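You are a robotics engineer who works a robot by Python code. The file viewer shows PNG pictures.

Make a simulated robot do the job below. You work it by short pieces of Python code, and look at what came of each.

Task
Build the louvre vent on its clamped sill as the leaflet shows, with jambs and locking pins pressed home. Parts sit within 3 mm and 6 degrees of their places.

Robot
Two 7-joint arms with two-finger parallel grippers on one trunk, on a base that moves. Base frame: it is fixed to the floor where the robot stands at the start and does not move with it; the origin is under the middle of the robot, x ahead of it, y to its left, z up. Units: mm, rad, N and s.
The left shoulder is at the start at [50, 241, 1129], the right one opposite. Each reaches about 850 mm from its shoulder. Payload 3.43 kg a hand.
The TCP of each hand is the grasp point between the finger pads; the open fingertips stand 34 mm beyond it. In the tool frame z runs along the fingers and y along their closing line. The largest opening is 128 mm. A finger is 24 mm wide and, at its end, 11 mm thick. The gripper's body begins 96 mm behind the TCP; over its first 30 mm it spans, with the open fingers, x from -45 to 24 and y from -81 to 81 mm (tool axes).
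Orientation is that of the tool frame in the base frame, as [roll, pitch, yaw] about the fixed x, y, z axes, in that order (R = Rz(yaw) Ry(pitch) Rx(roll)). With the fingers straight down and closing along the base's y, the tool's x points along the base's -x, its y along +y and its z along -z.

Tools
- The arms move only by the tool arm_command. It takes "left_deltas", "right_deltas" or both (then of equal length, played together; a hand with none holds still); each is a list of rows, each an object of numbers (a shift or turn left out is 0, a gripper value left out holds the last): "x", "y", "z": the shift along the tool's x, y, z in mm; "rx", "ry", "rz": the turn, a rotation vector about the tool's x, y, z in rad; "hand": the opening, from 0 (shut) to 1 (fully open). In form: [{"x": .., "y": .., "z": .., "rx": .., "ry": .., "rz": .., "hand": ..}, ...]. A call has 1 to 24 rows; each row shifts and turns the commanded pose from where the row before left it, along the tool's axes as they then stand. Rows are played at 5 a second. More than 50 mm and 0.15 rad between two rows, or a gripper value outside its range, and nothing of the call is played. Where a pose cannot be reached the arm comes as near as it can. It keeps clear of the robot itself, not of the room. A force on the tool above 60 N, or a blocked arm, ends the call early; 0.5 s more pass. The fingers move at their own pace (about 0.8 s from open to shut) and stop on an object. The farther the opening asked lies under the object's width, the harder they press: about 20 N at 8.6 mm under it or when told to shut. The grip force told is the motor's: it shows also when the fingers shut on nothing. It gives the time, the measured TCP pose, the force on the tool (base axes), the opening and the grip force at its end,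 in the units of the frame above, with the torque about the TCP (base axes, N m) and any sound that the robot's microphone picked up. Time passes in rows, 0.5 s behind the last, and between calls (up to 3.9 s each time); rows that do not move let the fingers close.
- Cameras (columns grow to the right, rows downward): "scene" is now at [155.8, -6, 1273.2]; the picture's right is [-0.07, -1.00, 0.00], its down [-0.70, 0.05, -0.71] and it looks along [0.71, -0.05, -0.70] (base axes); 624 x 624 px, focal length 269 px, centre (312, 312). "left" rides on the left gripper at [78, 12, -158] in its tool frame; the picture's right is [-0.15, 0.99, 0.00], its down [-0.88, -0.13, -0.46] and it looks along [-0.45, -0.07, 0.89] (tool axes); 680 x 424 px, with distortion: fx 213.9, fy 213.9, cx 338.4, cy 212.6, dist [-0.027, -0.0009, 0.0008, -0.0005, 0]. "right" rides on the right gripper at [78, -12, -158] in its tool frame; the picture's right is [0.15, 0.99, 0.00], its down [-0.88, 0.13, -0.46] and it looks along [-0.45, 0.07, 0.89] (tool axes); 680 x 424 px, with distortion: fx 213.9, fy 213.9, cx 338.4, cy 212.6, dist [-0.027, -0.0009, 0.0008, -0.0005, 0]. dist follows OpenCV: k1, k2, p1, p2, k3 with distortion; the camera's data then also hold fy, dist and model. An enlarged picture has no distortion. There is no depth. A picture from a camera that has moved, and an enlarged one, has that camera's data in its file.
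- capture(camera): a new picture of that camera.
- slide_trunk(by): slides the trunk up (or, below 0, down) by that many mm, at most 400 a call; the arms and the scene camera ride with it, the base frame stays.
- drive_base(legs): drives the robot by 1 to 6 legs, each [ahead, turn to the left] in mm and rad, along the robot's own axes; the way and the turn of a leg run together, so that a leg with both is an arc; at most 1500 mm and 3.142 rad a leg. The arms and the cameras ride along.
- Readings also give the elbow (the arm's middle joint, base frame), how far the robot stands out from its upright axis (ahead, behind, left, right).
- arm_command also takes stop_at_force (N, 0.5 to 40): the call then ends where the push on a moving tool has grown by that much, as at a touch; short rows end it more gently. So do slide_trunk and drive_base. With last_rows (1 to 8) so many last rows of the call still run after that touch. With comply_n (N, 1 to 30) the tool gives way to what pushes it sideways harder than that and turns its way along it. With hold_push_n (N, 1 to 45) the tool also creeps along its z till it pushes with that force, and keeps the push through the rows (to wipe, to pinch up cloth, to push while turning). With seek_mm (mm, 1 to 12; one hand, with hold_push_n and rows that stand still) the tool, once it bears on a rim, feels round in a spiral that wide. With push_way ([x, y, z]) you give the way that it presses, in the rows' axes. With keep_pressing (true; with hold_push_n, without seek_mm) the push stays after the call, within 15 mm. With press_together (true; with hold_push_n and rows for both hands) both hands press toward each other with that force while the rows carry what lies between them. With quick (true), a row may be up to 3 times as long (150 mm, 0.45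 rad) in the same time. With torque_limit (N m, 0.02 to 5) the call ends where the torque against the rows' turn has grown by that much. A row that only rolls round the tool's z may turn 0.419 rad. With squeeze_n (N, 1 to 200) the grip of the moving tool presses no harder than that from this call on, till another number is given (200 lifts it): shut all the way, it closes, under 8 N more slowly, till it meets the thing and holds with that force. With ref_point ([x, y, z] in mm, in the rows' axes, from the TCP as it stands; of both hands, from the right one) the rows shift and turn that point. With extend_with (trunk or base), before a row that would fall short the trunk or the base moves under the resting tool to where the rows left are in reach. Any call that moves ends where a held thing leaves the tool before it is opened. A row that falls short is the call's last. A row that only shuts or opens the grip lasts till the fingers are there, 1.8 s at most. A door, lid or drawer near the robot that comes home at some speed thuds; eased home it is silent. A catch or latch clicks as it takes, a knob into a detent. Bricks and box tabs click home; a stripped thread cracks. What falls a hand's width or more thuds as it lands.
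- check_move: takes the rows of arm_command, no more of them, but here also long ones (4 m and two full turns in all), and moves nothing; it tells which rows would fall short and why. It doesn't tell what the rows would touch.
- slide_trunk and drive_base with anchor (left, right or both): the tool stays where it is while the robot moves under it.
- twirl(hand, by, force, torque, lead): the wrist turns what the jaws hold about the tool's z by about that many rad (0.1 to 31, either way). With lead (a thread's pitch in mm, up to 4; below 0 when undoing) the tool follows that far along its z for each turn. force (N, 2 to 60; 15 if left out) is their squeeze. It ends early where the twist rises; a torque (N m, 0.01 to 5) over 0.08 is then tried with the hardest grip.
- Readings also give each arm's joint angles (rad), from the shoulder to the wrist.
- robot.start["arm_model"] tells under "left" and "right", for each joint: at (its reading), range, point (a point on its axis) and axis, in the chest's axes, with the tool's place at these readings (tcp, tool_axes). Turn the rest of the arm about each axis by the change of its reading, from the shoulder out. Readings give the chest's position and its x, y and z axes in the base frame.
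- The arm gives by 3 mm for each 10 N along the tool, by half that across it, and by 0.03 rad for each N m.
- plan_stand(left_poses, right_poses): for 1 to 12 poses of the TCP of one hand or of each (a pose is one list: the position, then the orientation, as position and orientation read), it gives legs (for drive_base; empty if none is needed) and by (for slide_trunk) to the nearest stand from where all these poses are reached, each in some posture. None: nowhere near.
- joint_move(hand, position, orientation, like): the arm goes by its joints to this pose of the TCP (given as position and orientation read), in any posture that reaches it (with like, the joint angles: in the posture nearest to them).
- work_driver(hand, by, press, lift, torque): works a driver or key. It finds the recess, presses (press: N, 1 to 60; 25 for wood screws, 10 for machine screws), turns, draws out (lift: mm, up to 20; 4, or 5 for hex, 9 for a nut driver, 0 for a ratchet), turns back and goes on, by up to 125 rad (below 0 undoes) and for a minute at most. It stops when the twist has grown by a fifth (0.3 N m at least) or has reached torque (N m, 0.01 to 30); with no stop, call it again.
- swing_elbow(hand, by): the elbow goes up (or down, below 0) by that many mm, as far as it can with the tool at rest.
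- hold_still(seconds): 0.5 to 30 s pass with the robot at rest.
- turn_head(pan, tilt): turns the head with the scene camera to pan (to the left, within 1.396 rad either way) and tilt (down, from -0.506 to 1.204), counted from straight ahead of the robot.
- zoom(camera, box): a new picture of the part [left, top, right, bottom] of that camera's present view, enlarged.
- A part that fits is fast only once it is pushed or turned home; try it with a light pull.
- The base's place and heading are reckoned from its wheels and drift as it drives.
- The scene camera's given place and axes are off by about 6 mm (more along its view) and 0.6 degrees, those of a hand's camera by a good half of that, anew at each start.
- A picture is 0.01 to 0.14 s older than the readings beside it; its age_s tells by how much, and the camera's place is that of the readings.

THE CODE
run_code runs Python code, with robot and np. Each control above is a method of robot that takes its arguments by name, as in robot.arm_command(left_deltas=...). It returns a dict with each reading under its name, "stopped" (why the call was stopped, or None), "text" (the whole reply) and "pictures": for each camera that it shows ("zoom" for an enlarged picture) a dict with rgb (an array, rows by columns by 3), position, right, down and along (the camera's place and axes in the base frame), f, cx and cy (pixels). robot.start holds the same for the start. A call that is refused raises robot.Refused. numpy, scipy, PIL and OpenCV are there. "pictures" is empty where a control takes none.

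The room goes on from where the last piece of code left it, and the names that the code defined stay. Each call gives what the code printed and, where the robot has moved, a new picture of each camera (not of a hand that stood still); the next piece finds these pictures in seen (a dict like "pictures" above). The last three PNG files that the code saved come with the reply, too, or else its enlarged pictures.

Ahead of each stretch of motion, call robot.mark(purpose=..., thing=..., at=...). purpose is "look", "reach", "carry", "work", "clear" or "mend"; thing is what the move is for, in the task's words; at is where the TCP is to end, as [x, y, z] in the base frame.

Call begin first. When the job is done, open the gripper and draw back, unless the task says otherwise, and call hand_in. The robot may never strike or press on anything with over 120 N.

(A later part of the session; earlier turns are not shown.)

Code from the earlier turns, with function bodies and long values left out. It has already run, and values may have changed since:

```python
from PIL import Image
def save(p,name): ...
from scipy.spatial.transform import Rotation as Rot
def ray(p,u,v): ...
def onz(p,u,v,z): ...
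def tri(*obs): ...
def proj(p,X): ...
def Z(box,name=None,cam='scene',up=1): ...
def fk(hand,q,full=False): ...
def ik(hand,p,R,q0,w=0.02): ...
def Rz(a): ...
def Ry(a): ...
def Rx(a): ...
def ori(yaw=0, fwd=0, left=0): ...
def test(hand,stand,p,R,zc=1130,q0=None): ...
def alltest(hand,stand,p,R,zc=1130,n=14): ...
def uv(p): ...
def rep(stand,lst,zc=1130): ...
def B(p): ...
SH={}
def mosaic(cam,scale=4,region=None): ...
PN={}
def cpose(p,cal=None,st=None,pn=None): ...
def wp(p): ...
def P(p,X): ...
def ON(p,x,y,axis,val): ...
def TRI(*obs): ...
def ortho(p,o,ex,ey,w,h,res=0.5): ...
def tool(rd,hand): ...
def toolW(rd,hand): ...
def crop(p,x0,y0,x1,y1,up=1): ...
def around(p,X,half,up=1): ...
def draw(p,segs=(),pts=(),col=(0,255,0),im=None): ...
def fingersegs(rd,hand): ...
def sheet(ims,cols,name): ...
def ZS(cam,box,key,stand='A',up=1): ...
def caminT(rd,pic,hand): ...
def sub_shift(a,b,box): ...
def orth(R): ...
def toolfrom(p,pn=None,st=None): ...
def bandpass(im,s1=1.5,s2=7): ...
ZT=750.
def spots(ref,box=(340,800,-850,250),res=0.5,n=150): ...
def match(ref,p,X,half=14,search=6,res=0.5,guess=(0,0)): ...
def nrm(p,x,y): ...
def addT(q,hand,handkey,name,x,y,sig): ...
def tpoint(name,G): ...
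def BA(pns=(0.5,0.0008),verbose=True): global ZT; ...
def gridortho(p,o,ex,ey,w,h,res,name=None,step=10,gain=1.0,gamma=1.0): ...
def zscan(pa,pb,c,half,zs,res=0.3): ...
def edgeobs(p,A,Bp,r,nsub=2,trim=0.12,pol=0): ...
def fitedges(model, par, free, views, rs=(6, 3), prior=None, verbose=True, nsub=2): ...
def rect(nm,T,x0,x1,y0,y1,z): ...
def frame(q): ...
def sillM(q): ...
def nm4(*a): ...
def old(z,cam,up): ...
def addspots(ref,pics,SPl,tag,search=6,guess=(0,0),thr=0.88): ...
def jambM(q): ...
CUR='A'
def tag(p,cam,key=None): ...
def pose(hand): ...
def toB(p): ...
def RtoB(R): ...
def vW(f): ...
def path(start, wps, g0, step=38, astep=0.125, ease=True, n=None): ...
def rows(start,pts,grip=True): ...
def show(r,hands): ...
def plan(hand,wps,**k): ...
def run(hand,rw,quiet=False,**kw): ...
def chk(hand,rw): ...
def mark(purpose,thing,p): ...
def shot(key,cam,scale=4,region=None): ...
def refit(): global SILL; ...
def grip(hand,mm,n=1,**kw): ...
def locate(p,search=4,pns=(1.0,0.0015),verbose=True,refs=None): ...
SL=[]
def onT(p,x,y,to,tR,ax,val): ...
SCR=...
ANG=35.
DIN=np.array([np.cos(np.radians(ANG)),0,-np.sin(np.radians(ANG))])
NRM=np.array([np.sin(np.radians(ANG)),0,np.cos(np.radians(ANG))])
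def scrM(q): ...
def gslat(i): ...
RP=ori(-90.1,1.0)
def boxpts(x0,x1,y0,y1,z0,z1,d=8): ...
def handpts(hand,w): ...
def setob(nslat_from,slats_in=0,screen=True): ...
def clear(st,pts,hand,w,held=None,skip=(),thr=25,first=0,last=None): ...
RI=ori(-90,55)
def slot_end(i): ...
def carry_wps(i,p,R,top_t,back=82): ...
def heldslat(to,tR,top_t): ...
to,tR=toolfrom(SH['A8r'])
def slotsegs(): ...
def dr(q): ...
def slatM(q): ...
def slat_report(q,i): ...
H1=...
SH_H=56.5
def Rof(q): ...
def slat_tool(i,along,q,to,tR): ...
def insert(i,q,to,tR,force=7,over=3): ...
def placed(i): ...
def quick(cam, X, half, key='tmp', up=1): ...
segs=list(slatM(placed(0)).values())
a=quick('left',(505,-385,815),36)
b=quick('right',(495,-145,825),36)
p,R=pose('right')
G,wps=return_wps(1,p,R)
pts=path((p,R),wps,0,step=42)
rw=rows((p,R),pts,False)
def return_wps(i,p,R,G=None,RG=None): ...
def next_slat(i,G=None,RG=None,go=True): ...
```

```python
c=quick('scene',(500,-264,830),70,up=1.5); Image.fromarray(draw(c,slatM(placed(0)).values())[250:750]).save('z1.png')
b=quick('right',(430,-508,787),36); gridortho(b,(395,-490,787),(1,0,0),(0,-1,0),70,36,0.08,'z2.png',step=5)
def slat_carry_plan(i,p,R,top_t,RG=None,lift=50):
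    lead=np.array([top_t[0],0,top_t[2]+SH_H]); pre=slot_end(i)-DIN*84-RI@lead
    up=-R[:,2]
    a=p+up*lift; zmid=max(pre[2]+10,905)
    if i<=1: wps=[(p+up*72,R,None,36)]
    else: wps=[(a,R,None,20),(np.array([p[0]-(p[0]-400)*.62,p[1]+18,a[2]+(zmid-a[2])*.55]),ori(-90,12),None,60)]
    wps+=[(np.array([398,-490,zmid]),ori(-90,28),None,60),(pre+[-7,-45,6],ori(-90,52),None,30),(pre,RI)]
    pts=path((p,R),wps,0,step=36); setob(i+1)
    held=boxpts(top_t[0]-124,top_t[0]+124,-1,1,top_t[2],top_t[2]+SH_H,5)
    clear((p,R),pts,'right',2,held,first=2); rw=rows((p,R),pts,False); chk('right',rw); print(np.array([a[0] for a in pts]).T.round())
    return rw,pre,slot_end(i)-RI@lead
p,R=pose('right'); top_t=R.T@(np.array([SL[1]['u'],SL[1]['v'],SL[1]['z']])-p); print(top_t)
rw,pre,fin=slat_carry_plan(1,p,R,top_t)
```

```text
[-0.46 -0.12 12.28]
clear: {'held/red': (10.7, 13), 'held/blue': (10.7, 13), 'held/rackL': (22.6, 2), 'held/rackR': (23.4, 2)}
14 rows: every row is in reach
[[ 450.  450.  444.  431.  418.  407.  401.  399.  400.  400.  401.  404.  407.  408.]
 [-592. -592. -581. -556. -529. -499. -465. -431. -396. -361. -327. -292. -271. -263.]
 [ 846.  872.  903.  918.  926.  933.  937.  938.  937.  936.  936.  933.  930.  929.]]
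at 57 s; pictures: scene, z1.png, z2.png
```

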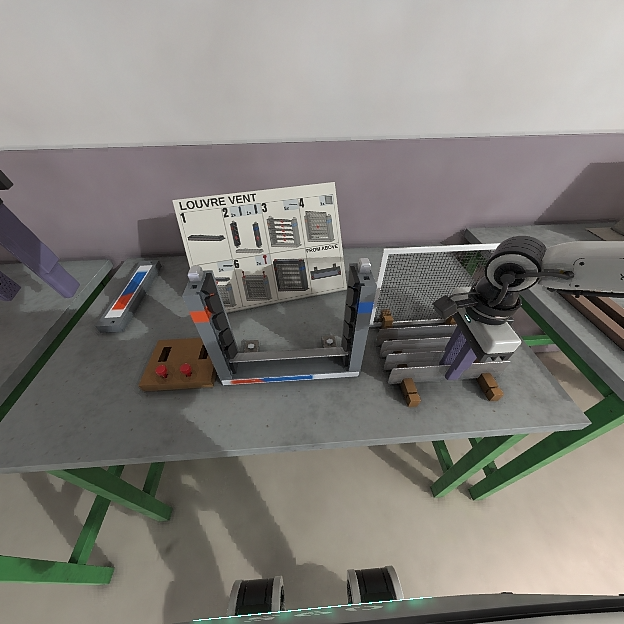

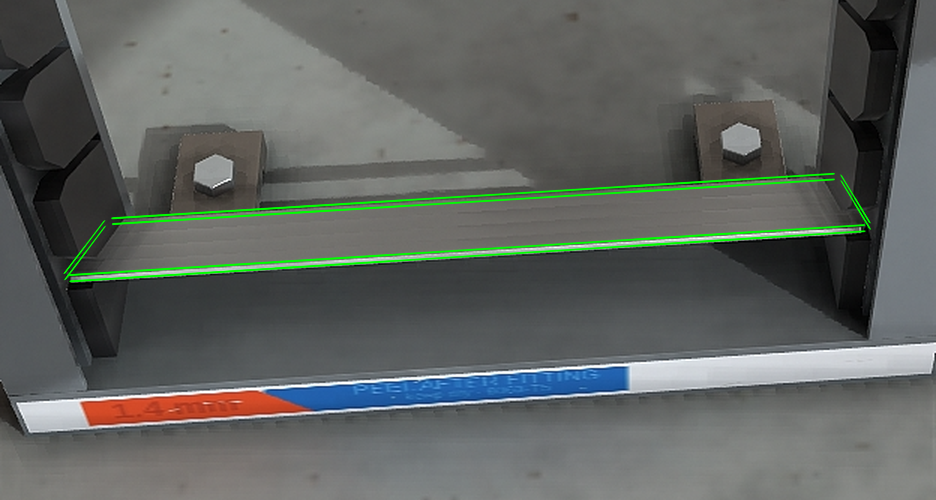

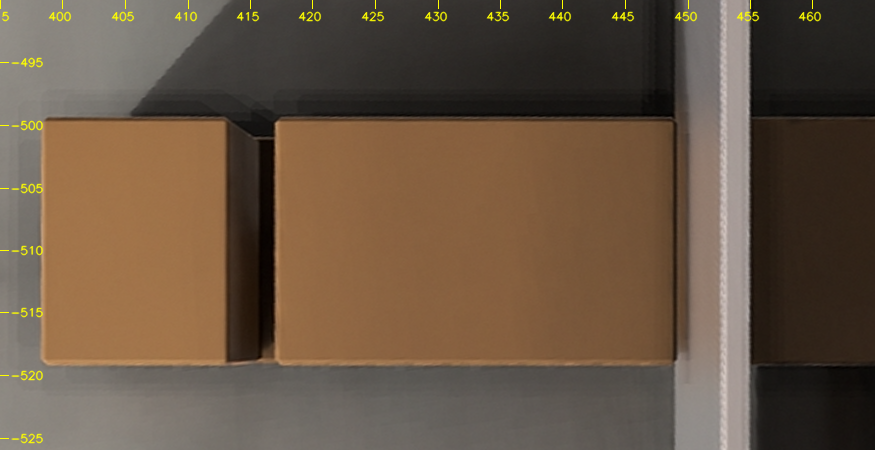

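```python
def measure_held(i,top_t,key,left_edges=('bfL','bfR','bfr','tfl','ln','rf'),scene_edges=('tnl','tfl','bfl','bfR','lf')):
    global segs
    c=slot_end(i)-DIN*115
    def reg(cam,pts,m):
        b=tag(robot.capture(camera=cam)['pictures'][cam],cam); q=P(b,pts); W,H=(624,624) if cam=='scene' else (680,424)
        return (max(0,q[:,0].min()-m),max(0,q[:,1].min()-m),min(W,q[:,0].max()+m),min(H,q[:,1].max()+m))
    ends=[c+[0,s*125,0]+DIN*a for s in (-1,1) for a in (-30,30)]
    shot(key+'s','scene',4,reg('scene',ends+[(400,-100,ZT),(640,-200,ZT)],15)); shot(key+'r','right',3,(60,0,620,250)); shot(key+'l','left',4,reg('left',ends+[(400,-100,ZT),(380,50,ZT)],15))
    for k in 'srl': locate(SH[key+k])
    to,tR=toolfrom(SH[key+'r']); H0=heldslat(to,tR,top_t); H0.update(H=SH_H,c=2,L=247.65)
    V=[(SH[key+'r'],['tnL','tfL','bnL','ln']),(SH[key+'s'],list(scene_edges)),(SH[key+'l'],list(left_edges))]
    H1=fitedges(slatM,H0,['u','v','z','yaw','pit','rol'],V,rs=(2.5,1.5),prior=dict(yaw=.5,pit=.5,rol=.5,u=1,z=1,v=2))
    print('in hand',tR.T@(np.array([H1['u'],H1['v'],H1['z']])-to),'guess',top_t); slat_report(H1,i)
    segs=list(slatM(H1).values())
    sheet([dr(around(SH[key+'r'],c+[0,112,0]+DIN*20,(190,80),2.8)),dr(around(SH[key+'s'],c,(380,130),1.4)),dr(around(SH[key+'l'],c,(380,160),1.4))],1,'z1.png')
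    return H1,to,tR
def pick_and_carry(i,bias=-1.5):
    global top_t
    r=grip('right',0)
    p,R=pose('right'); top_t=R.T@(np.array([SL[i]['u'],SL[i]['v'],SL[i]['z']])-p); top_t[0]+=bias; print(top_t)
    rw,pre,fin=slat_carry_plan(i,p,R,top_t)
    mark('carry','slat',fin); r=run('right',rw); print('aim',pre)
pick_and_carry(1)
H1,to,tR=measure_held(1,top_t,'A9')
```

```text
t 57.9 stopped: None
  right TCP [ 450.37 -592.14  834.44] ypr [-90.08  -1.09  -0.28] F [0.27 1.07 0.2 ] M [-0.03 -0.04 -0.01] w 1.2 gf 19.9 q [ 1.87  0.96 -2.15  1.82 -1.5   1.19 -0.77]
  | right joints allow a turn about the tool's z of: [3.84, -2.094]
  | chest position: [68.2, -282.3, 1130.5]
[-2.04  0.07 12.38]
clear: {'held/red': (10.7, 13), 'held/blue': (10.7, 13), 'held/rackL': (22.7, 2), 'held/rackR': (23.5, 2)}
14 rows: every row is in reach
[[ 450.  450.  444.  431.  418.  407.  401.  399.  400.  400.  401.  404.  407.  408.]
 [-592. -592. -581. -555. -529. -498. -464. -430. -395. -360. -325. -291. -270. -262.]
 [ 846.  872.  904.  918.  926.  933.  937.  938.  937.  937.  936.  933.  930.  929.]]
t 61.1 stopped: None
  right TCP [ 408.77 -261.63  927.53] ypr [-89.93 -54.91   0.15] F [ 1.09 -0.17 -1.1 ] M [-0.02  0.01 -0.02] w 1.2 gf 20.0 q [ 1.84 -0.08 -1.98  2.15 -2.32  1.7   0.76]
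  | right joints allow a turn about the tool's z of: [2.618, -1.396]
  | chest position: [68.4, -281.9, 1134.0]
aim [ 408.37 -261.84  929.34]
A9s only 3 spots
A9r 23 spots, pn [-0.77 -0.71  0.64] [-0.04 -1.    0.59] med res 0.07
A9l 30 spots, pn [0.22 0.42 0.31] [-0.71 -0.39  1.34] med res 0.06
u 417.62±0.16, v -264.36±0.19, z 921.29±0.18, yaw -0.29±0.08, pit -54.88±0.17, rol 0.28±0.17 | n 30 med 0.14
   out: []
in hand [-2.32 -0.23 11.93] guess [-2.04  0.07 12.38]
L lead: along -84.3 normal -1.05 v -140.49 | trail: along -140.8 normal -0.93 v -140.53
R lead: along -84.1 normal -1.77 v -388.14 | trail: along -140.6 normal -1.65 v -388.18
faces -139.05958292429304 -388.7125804615839
at 61 s; pictures: scene, right, z1.png
```

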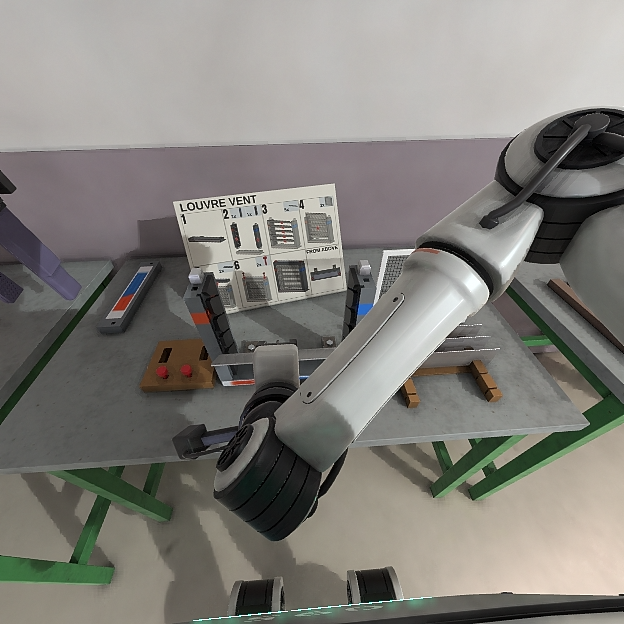

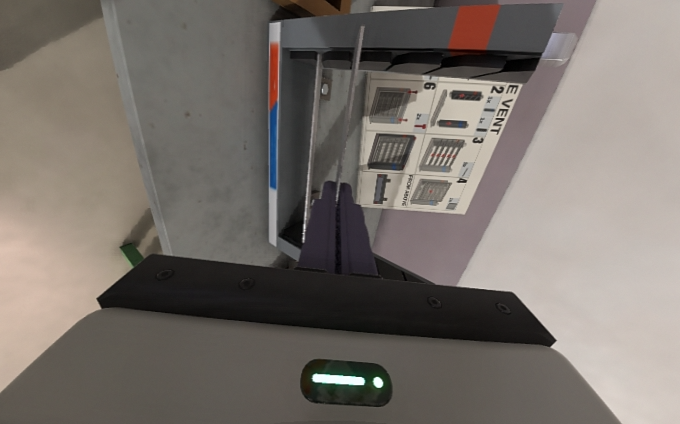

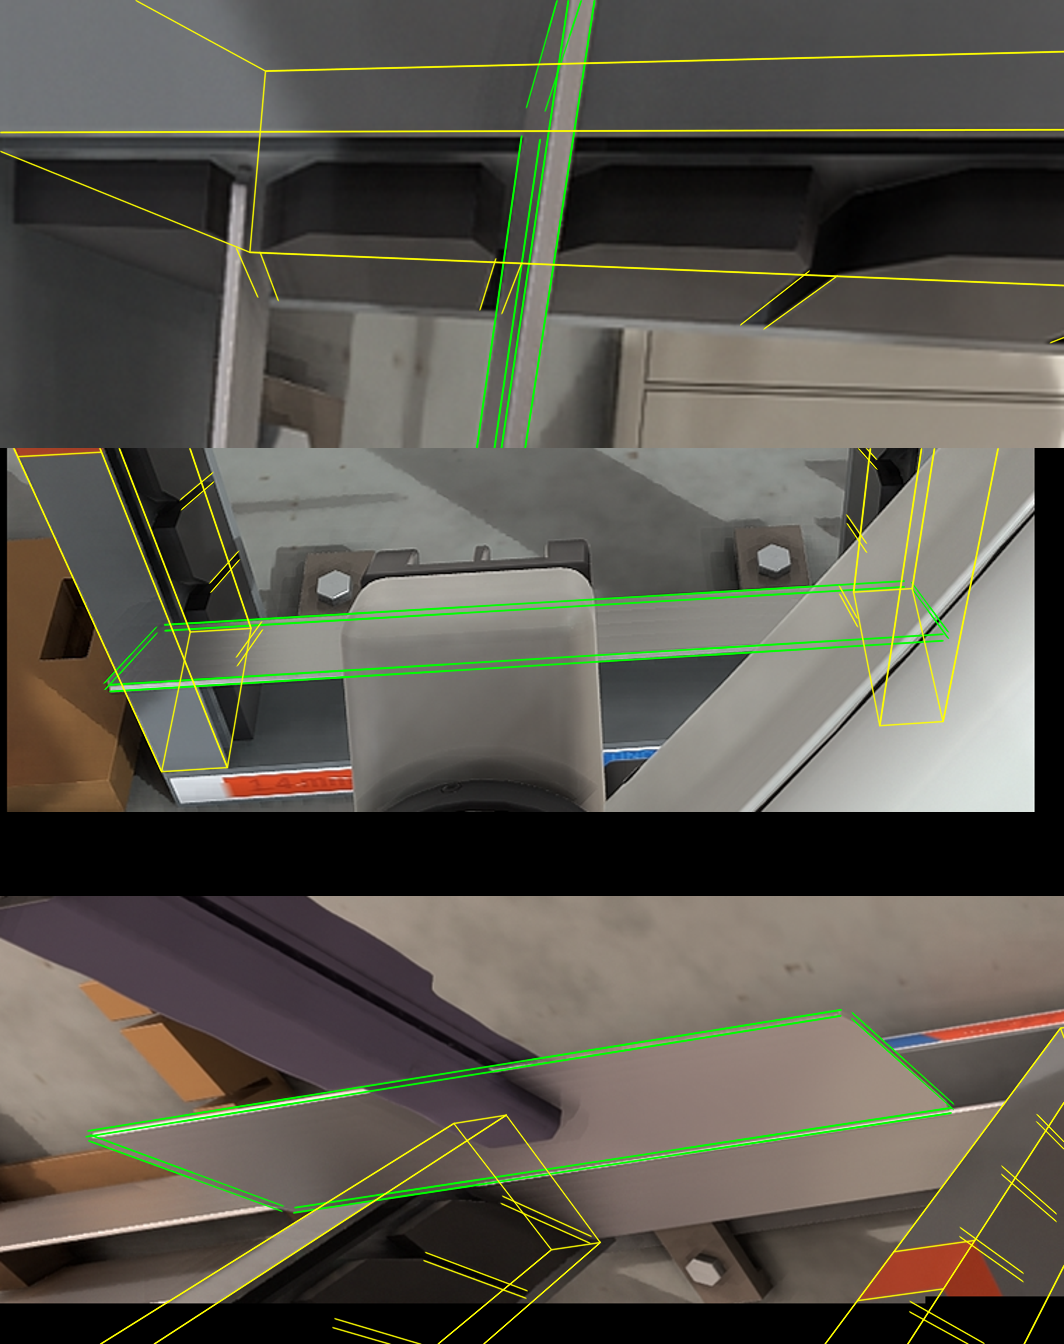

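```python
r=insert(1,H1,to,tR)
def seatcheck(i):
    segs=list(slatM(placed(i)).values()); z=slot_end(i)[2]+20
    a=quick('left',(505,-385,z),36); b=quick('right',(495,-145,z+8),36)
    sheet([a['rgb'],draw(a,segs),b['rgb'],draw(b,segs)],2,'z1.png')
seatcheck(1)
```

```text
t 65.8 stopped: stopped in row 19 (right hand): the force on the tool changed by as much as was asked; the commanded pose now lies on the row's line, as far along as the tool got
  right TCP [ 478.06 -262.32  881.49] ypr [-90.04 -55.04  -0.06] F [-3.03  0.66  0.4 ] M [0.   0.09 0.03] w 1.2 gf 20.0 q [ 1.76 -0.04 -2.12  1.94 -2.46  1.49  0.67]
  | right joints allow a turn about the tool's z of: [2.793, -1.222]
  | chest position: [68.2, -281.9, 1134.0]
  | stopped in row 19 (right hand): the force on the tool changed by as much as was asked; the commanded pose now lies on the row's line, as far along as the tool got
lead along -1.0, normal shift 2.0, v shift -0.7 F along -2.7
at 66 s; pictures: scene, right, z1.png
```

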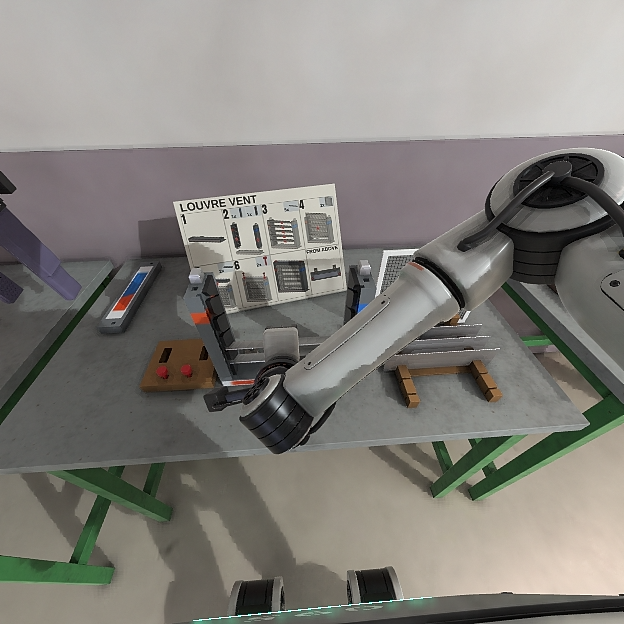

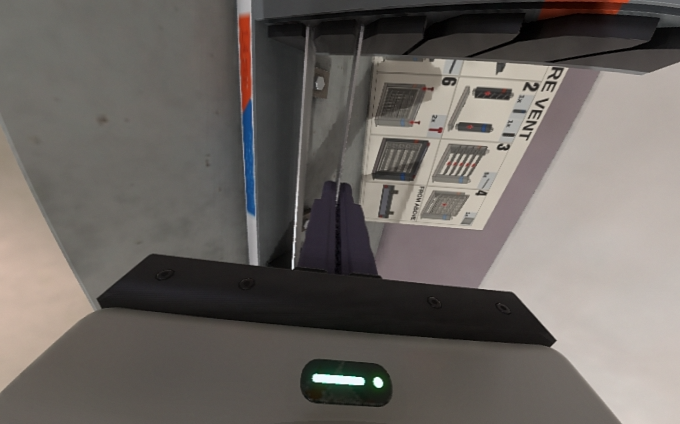

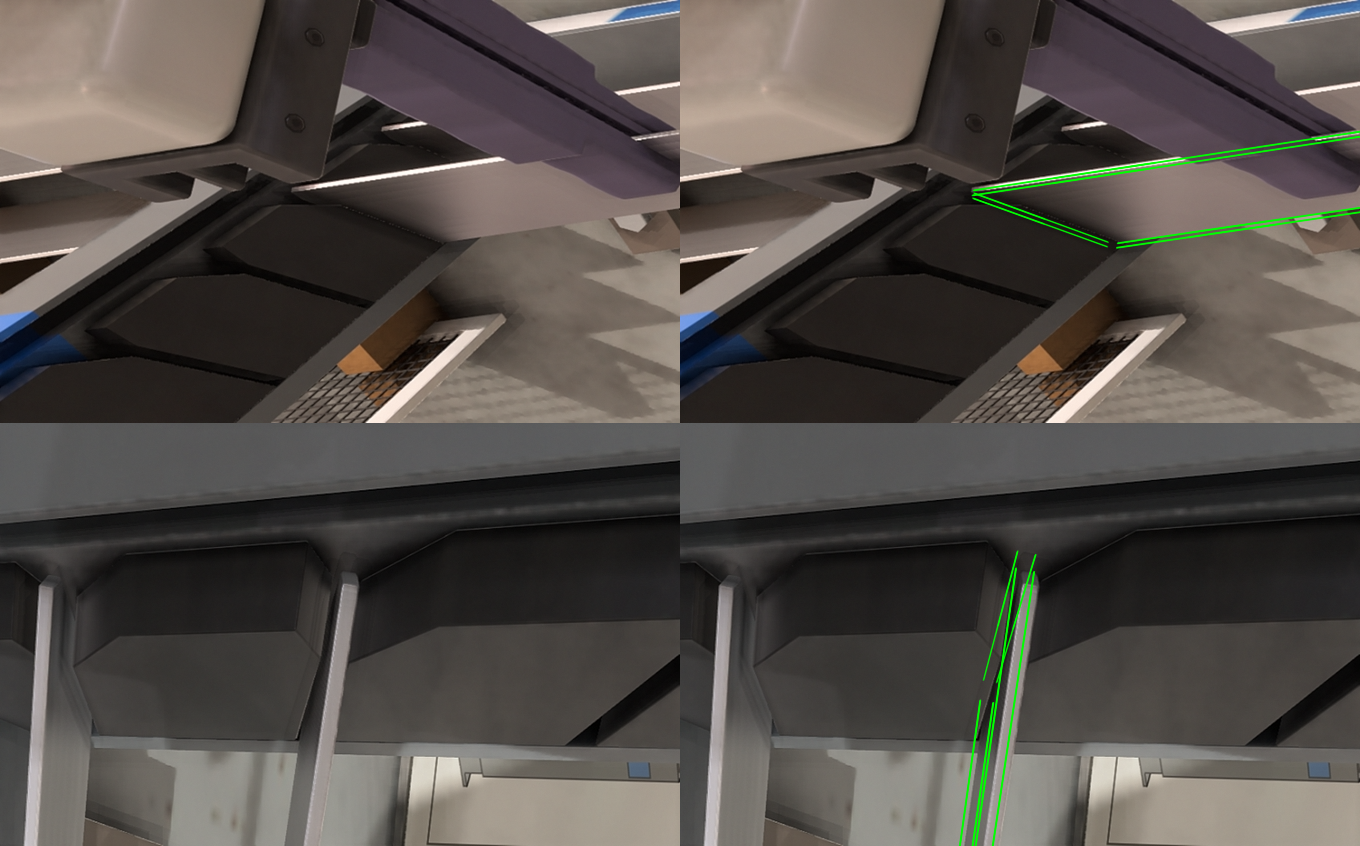

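```python
next_slat(2)
p,R=pose('right'); top_t=R.T@(np.array([SL[2]['u'],SL[2]['v'],SL[2]['z']])-p); print(top_t)
_=slat_carry_plan(2,p,R,top_t)
```

```text
clear: {'fing/blue': (24.8, 4), 'fing/slat2': (6.0, 13), 'fing/slat3': (13.4, 13)}
14 rows: every row is in reach
t 69.8 stopped: None
  right TCP [ 486.44 -589.57  831.69] ypr [-90.03  -0.98  -0.12] F [-0.49 -0.29  0.4 ] M [ 0.03 -0.03  0.03] w 18.4 gf 0.0 q [ 1.84  0.86 -2.17  1.66 -1.43  1.17 -0.85]
  | right joints allow a turn about the tool's z of: [3.84, -2.094]
  | chest position: [69.3, -283.1, 1131.9]
aim [ 486.49 -592.73  831.82]
[-3.14 -0.01  9.68]
clear: {'held/red': (10.7, 14), 'held/blue': (10.7, 14), 'held/rackL': (22.2, 2), 'held/rackR': (22.6, 2)}
15 rows: every row is in reach
[[ 486.  485.  469.  447.  428.  414.  405.  400.  400.  401.  402.  403.  406.  409.  411.]
 [-590. -589. -584. -574. -554. -527. -496. -463. -428. -393. -359. -324. -290. -269. -261.]
 [ 843.  869.  899.  923.  944.  961.  973.  979.  980.  980.  979.  978.  975.  973.  972.]]
at 70 s; pictures: scene, right
```

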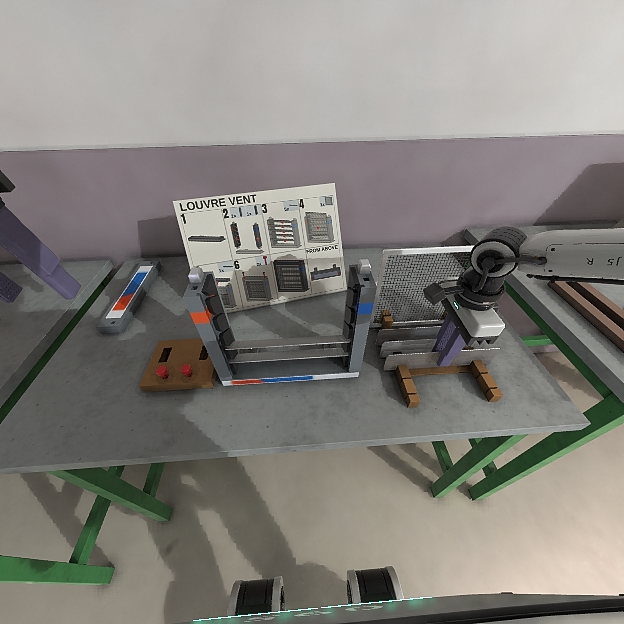

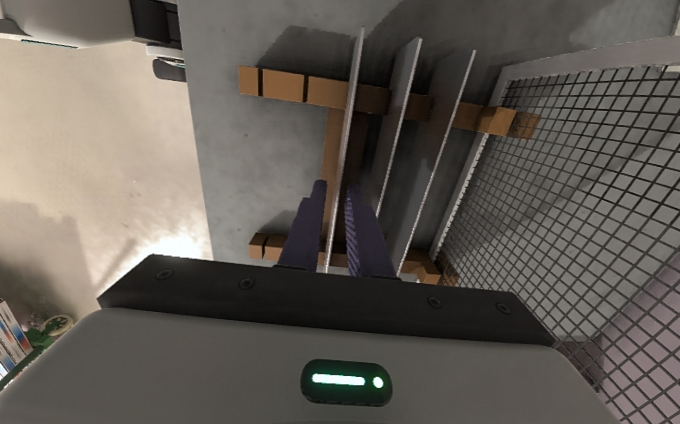

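```python
shot('A10r','right',3,(190,0,680,424)); locate(SH['A10r']); print(toolfrom(SH['A10r'])[0])
pick_and_carry(2,bias=-0.8)
H1,to,tR=measure_held(2,top_t,'A11',scene_edges=('tnl','tfl','bfl','lf'))
```

```text
A10r 5 spots, pn [-0.45 -0.4   0.75] [-0.03  0.05 -0.69] med res 0.05
[ 485.84 -589.86  832.44]
t 70.3 stopped: None
  right TCP [ 486.24 -589.68  831.78] ypr [-90.03  -1.    -0.11] F [-0.32 -0.02 -1.5 ] M [0.02 0.03 0.02] w 1.4 gf 20.2 q [ 1.84  0.86 -2.17  1.66 -1.43  1.17 -0.85]
  | right joints allow a turn about the tool's z of: [3.84, -2.094]
  | chest position: [69.2, -283.2, 1131.9]
[-3.83  0.18  9.77]
clear: {'held/red': (10.7, 14), 'held/blue': (10.7, 14), 'held/rackL': (22.3, 2), 'held/rackR': (22.6, 2)}
15 rows: every row is in reach
[[ 486.  485.  469.  446.  428.  414.  405.  400.  400.  401.  402.  403.  406.  409.  411.]
 [-590. -589. -584. -574. -554. -527. -496. -462. -427. -393. -358. -323. -289. -268. -260.]
 [ 843.  869.  899.  923.  944.  961.  973.  979.  980.  980.  979.  978.  976.  973.  972.]]
t 73.8 stopped: None
  right TCP [ 410.24 -260.2   972.3 ] ypr [-89.77 -55.19   0.5 ] F [-0.   -0.41 -0.5 ] M [0.04 0.03 0.02] w 1.3 gf 20.5 q [ 2.05 -0.07 -1.94  2.17 -2.15  1.6   0.76]
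  | right joints allow a turn about the tool's z of: [2.618, -1.571]
  | chest position: [69.3, -283.3, 1132.3]
aim [ 410.5  -260.06  971.85]
A11s only 0 spots
A11r 23 spots, pn [-0.56 -0.84  0.27] [-1.16  0.28 -1.55] med res 0.05
A11l 39 spots, pn [0.59 0.87 0.07] [-1.35  0.04  0.6 ] med res 0.07
u 417.10±0.15, v -265.25±0.28, z 966.79±0.17, yaw -0.68±0.09, pit -55.10±0.13, rol 1.06±0.19 | n 28 med 0.09
   out: []
in hand [-4.11 -0.29  9.67] guess [-3.83  0.18  9.77]
L lead: along -86.6 normal 0.59 v -140.94 | trail: along -143.1 normal 0.48 v -141.43
R lead: along -84.4 normal -1.09 v -388.57 | trail: along -140.9 normal -1.20 v -389.07
faces -139.05958292429304 -388.7125804615839
at 74 s; pictures: scene, right, z1.png
```

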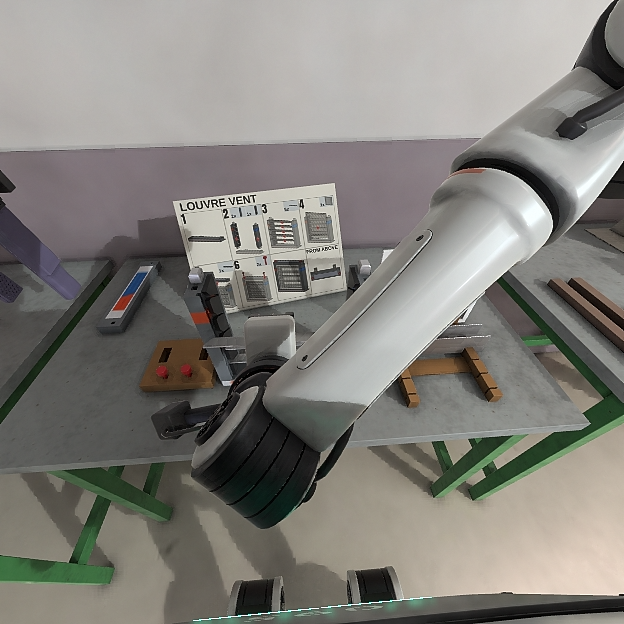

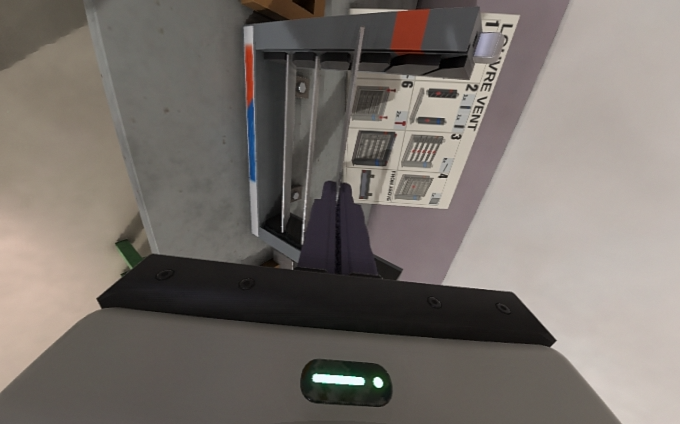

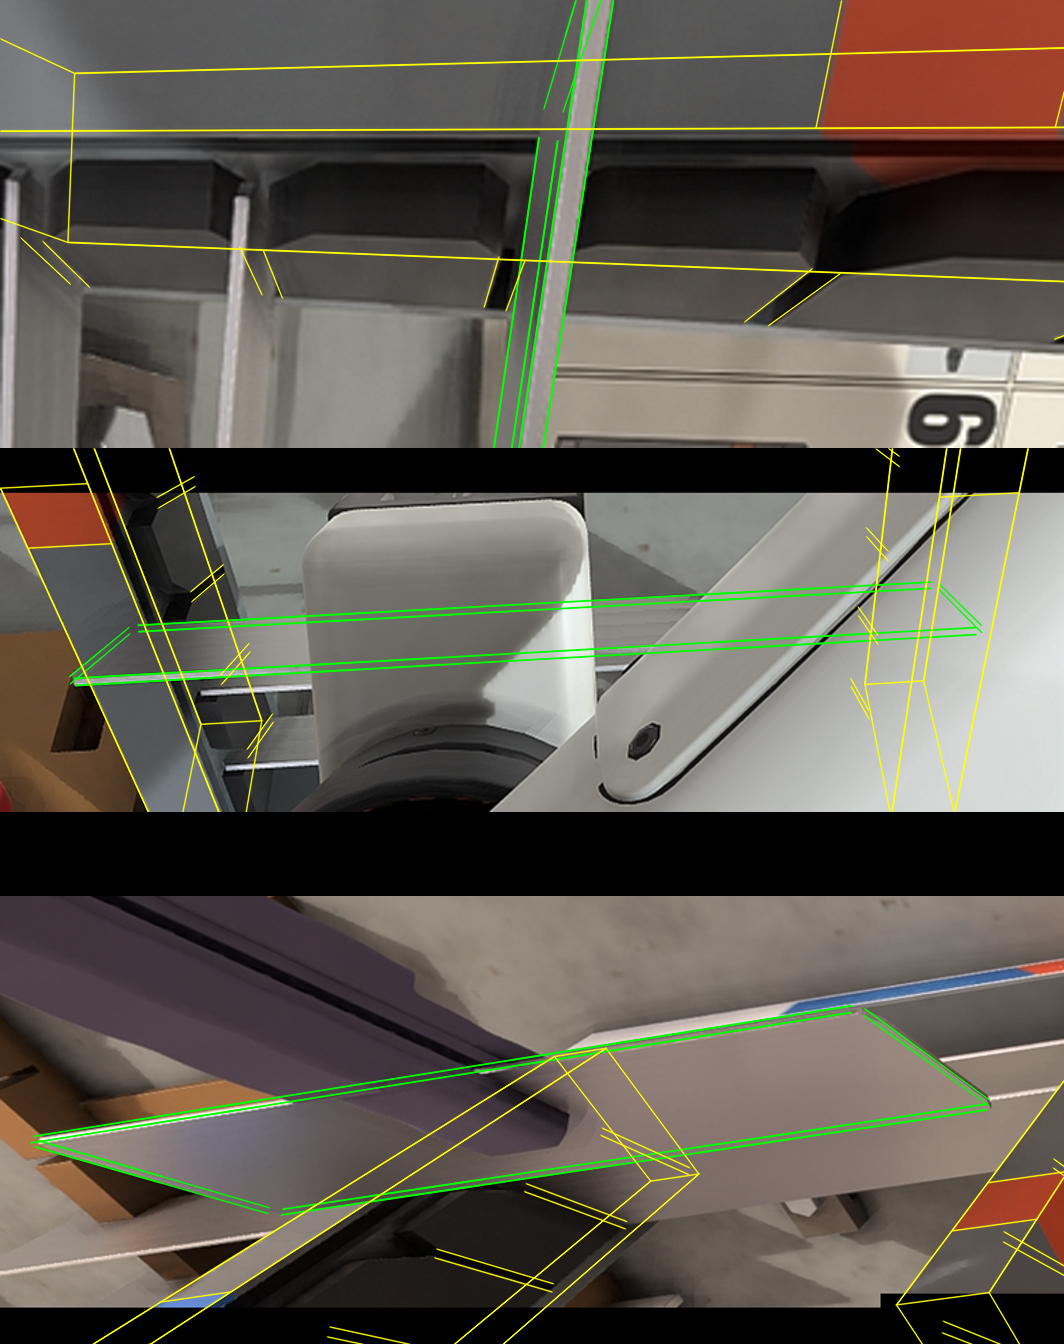

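```python
r=insert(2,H1,to,tR)
seatcheck(2)
```

```text
t 78.3 stopped: stopped in row 19 (right hand): the force on the tool changed by as much as was asked; the commanded pose now lies on the row's line, as far along as the tool got
  right TCP [ 480.72 -258.97  924.28] ypr [-90.45 -54.7   -0.66] F [-3.32  0.73 -2.4 ] M [ 0.05  0.1  -0.02] w 1.3 gf 20.1 q [ 1.93 -0.05 -2.1   1.97 -2.3   1.43  0.67]
  | right joints allow a turn about the tool's z of: [2.967, -1.222]
  | chest position: [69.2, -283.2, 1132.3]
  | stopped in row 19 (right hand): the force on the tool changed by as much as was asked; the commanded pose now lies on the row's line, as far along as the tool got
lead along -0.2, normal shift 1.1, v shift 1.2 F along -1.3
at 78 s; pictures: scene, right, z1.png
```

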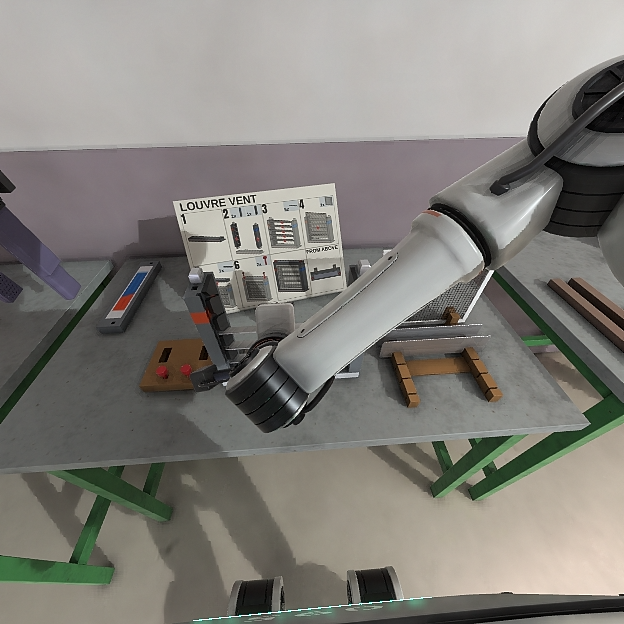

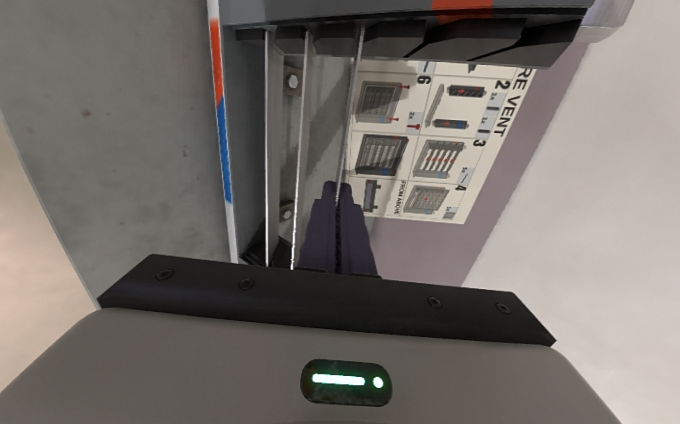

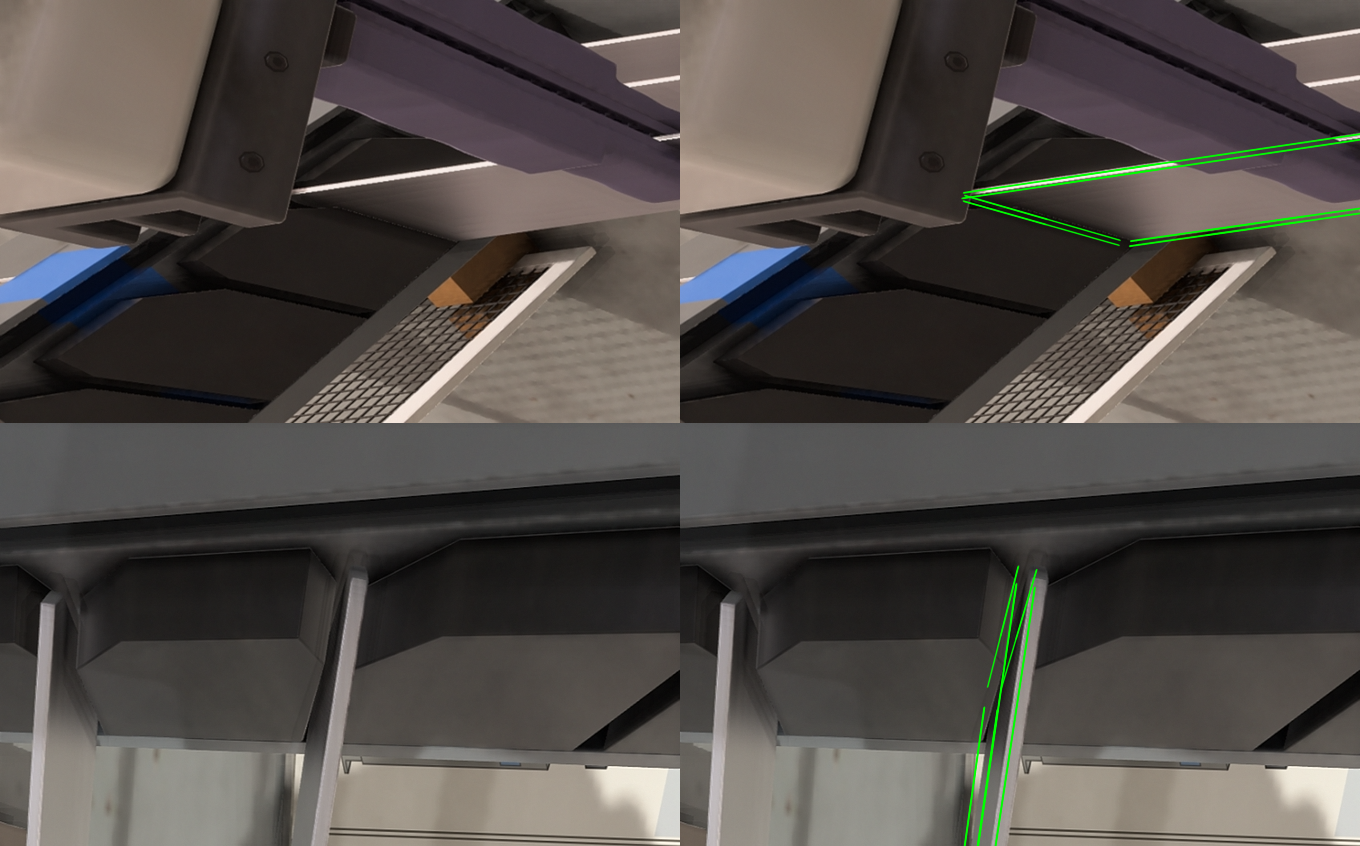

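```python
next_slat(3)
shot('A12r','right',3,(190,0,680,424)); locate(SH['A12r'])
shot('A12s','scene',5,(200,230,520,400)); locate(SH['A12s'])
SCR.update(H=231)
segs=list(scrM(SCR).values())
Image.fromarray(draw(crop(SH['A12r'],500,0,1500,1000,1),segs)).save('z1.png')
Image.fromarray(draw(around(SH['A12s'],(612,-596,880),(400,300),1.4),segs)).save('z2.png')
```

```text
clear: {'fing/blue': (20.1, 4), 'fing/slat3': (6.1, 12), 'fing/slat4': (13.6, 13), 'body/screen': (23.4, 13)}
14 rows: every row is in reach
t 82.0 stopped: None
  right TCP [ 521.62 -592.    831.09] ypr [-89.93  -1.02  -0.11] F [-0.95  0.34 -0.2 ] M [ 0.01 -0.   -0.02] w 18.2 gf 0.1 q [ 1.83  0.77 -2.18  1.48 -1.35  1.16 -0.95]
  | right joints allow a turn about the tool's z of: [4.014, -1.92]
  | chest position: [69.3, -283.2, 1132.1]
aim [ 522.29 -592.83  832.07]
A12r only 0 spots
A12s 14 spots, pn [-0.32  0.02  0.17] [ 0.28 -0.38  0.04] med res 0.10
at 82 s; pictures: scene, right, z1.png, z2.png
```

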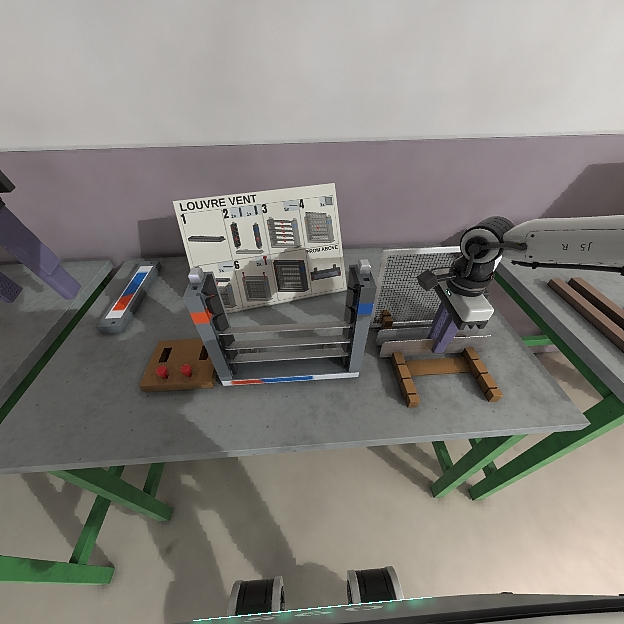

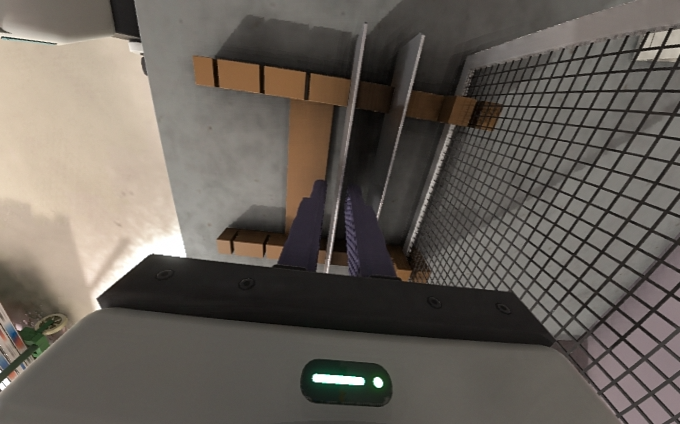

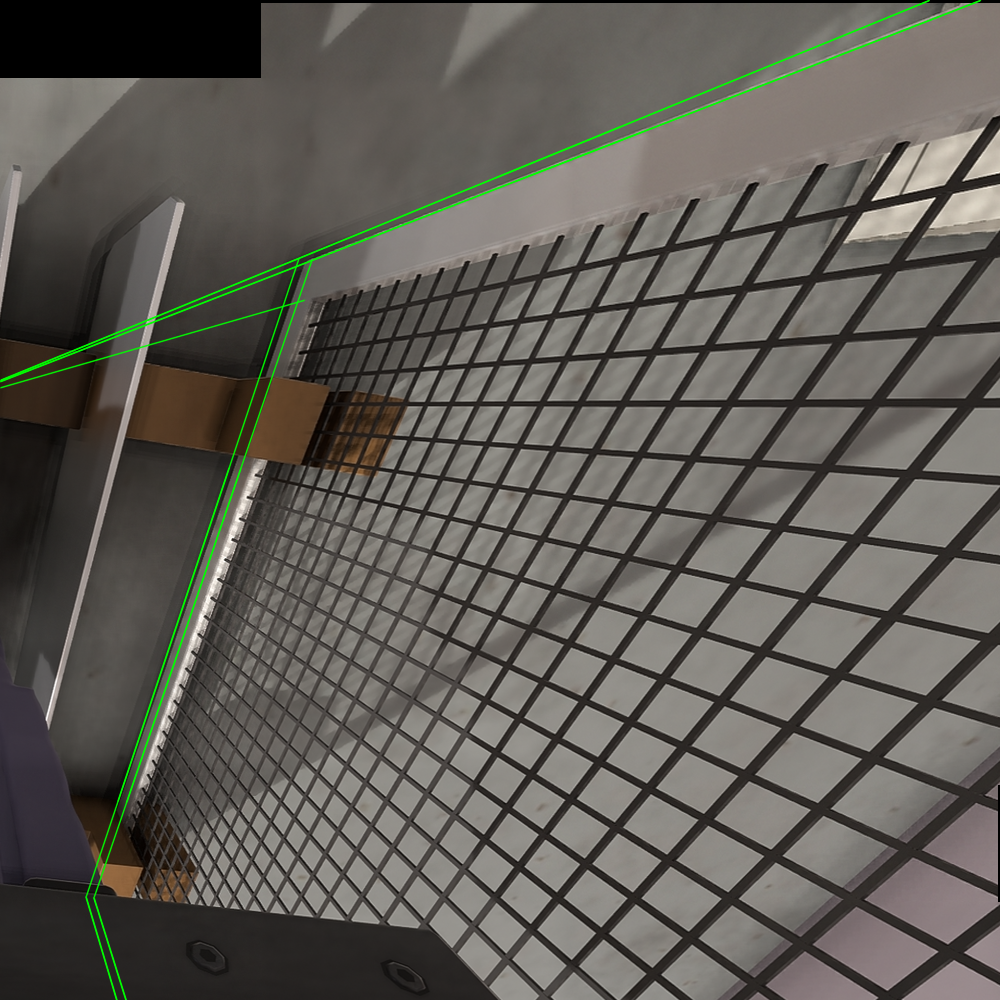

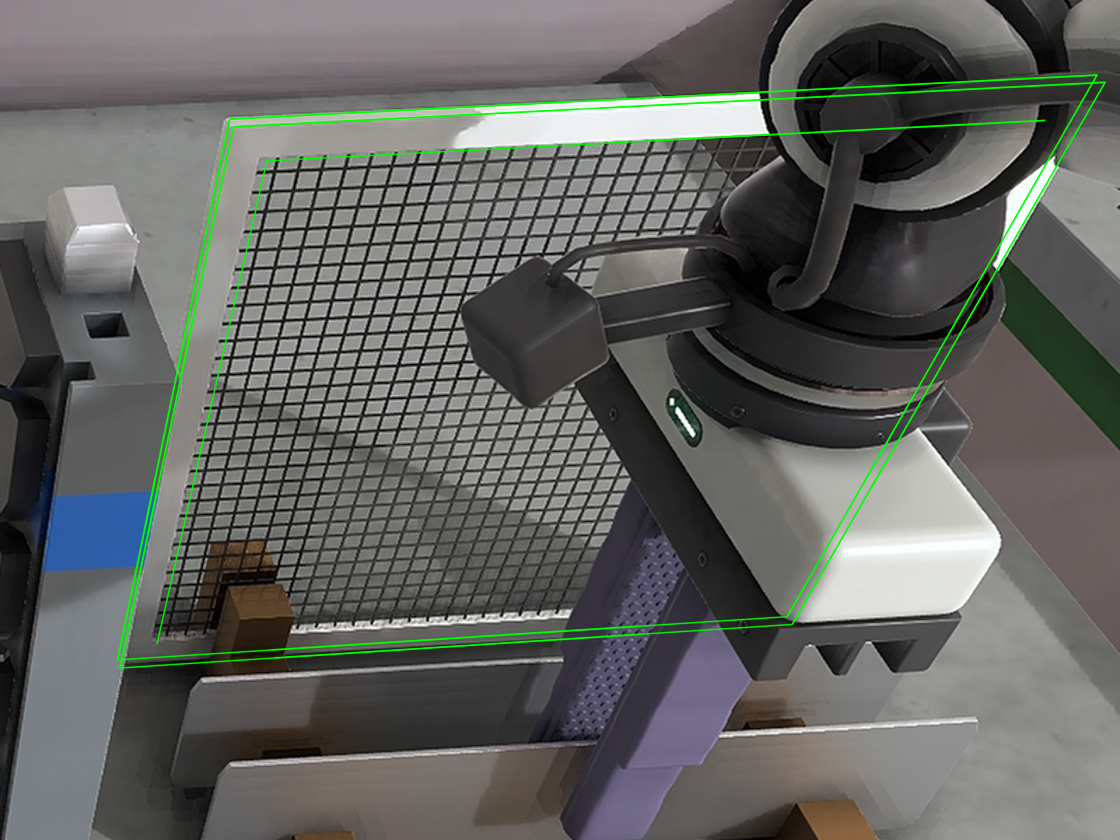

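```python
PN['A12r']=np.array([-0.5,-0.5,0.5,0,0,-0.0006])
SCR=fitedges(scrM,dict(SCR,v=-592.9,L=257,H=232),['u','v','z','yaw','pit','L','H'],[(SH['A6s'],['tfl','lfu','bnm']),(SH['A5l2'],['tfr','rnu','rnw','rnm','bnm','lfw']),(SH['A0l'],['tfr','rnu','rnm']),(SH['A0s'],['tfl','lfu','lfw','lfm']),(SH['A7r'],['lnw','lnm','tfr']),(SH['A10r'],['lnw','bnm']),(SH['A12r'],['lnw','bnm'])],rs=(6,3,2),prior=dict(yaw=1,pit=2,t=.5))
pick_and_carry(3,bias=-1.0)
H1,to,tR=measure_held(3,top_t,'A13',scene_edges=('tnl','tfl','bfl','lf'))
```

```text
u 612.87±0.27, v -593.05±0.32, z 999.08±0.19, yaw 0.34±0.10, pit -1.12±0.08, L 256.51±0.64, H 229.61±0.51 | n 44 med 0.12
   out: [('A5l2', 'tfr', 0.6)]
t 82.7 stopped: None
  right TCP [ 521.78 -592.09  831.  ] ypr [-89.92  -1.08  -0.1 ] F [ 0.19 -0.05  0.3 ] M [-0.01 -0.02  0.04] w 1.1 gf 19.4 q [ 1.83  0.77 -2.18  1.49 -1.35  1.15 -0.95]
  | right joints allow a turn about the tool's z of: [4.014, -1.92]
  | chest position: [69.3, -283.2, 1132.1]
[-1.73  0.44  8.74]
clear: {'held/red': (10.7, 15), 'held/blue': (10.7, 15), 'held/rackL': (23.5, 2), 'held/rackR': (23.8, 2)}
16 rows: every row is in reach
[[ 522.  520.  503.  480.  457.  437.  421.  409.  402.  400.  401.  402.  404.  407.  410.  411.]
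 [-592. -592. -588. -582. -571. -554. -530. -501. -468. -433. -398. -362. -327. -292. -270. -262.]
 [ 843.  869.  899.  925.  950.  973.  994. 1011. 1021. 1024. 1023. 1022. 1022. 1019. 1016. 1015.]]
t 86.4 stopped: None
  right TCP [ 413.39 -262.4  1015.72] ypr [-90.42 -54.88  -0.3 ] F [-0.12  0.75 -0.5 ] M [-0.03 -0.01  0.  ] w 1.1 gf 19.9 q [ 2.27 -0.06 -1.92  2.17 -1.98  1.46  0.73]
  | right joints allow a turn about the tool's z of: [2.618, -3.491]
  | chest position: [68.5, -281.1, 1134.9]
aim [ 411.35 -262.16 1015.25]
A13s only 0 spots
A13r 30 spots, pn [-0.14 -0.6   0.22] [-1.14 -0.65 -1.82] med res 0.07
A13l 46 spots, pn [0.27 0.73 0.03] [-1.07 -0.37  0.96] med res 0.07
u 419.85±0.18, v -264.61±0.33, z 1011.32±0.21, yaw -0.20±0.09, pit -54.89±0.13, rol -0.16±0.22 | n 27 med 0.13
   out: []
in hand [-1.28  0.04  8.35] guess [-1.73  0.44  8.74]
L lead: along -82.8 normal 1.79 v -141.11 | trail: along -139.3 normal 1.90 v -140.79
R lead: along -84.2 normal 1.30 v -388.75 | trail: along -140.7 normal 1.41 v -388.44
faces -139.05958292429304 -388.7125804615839
at 86 s; pictures: scene, right, z1.png
```

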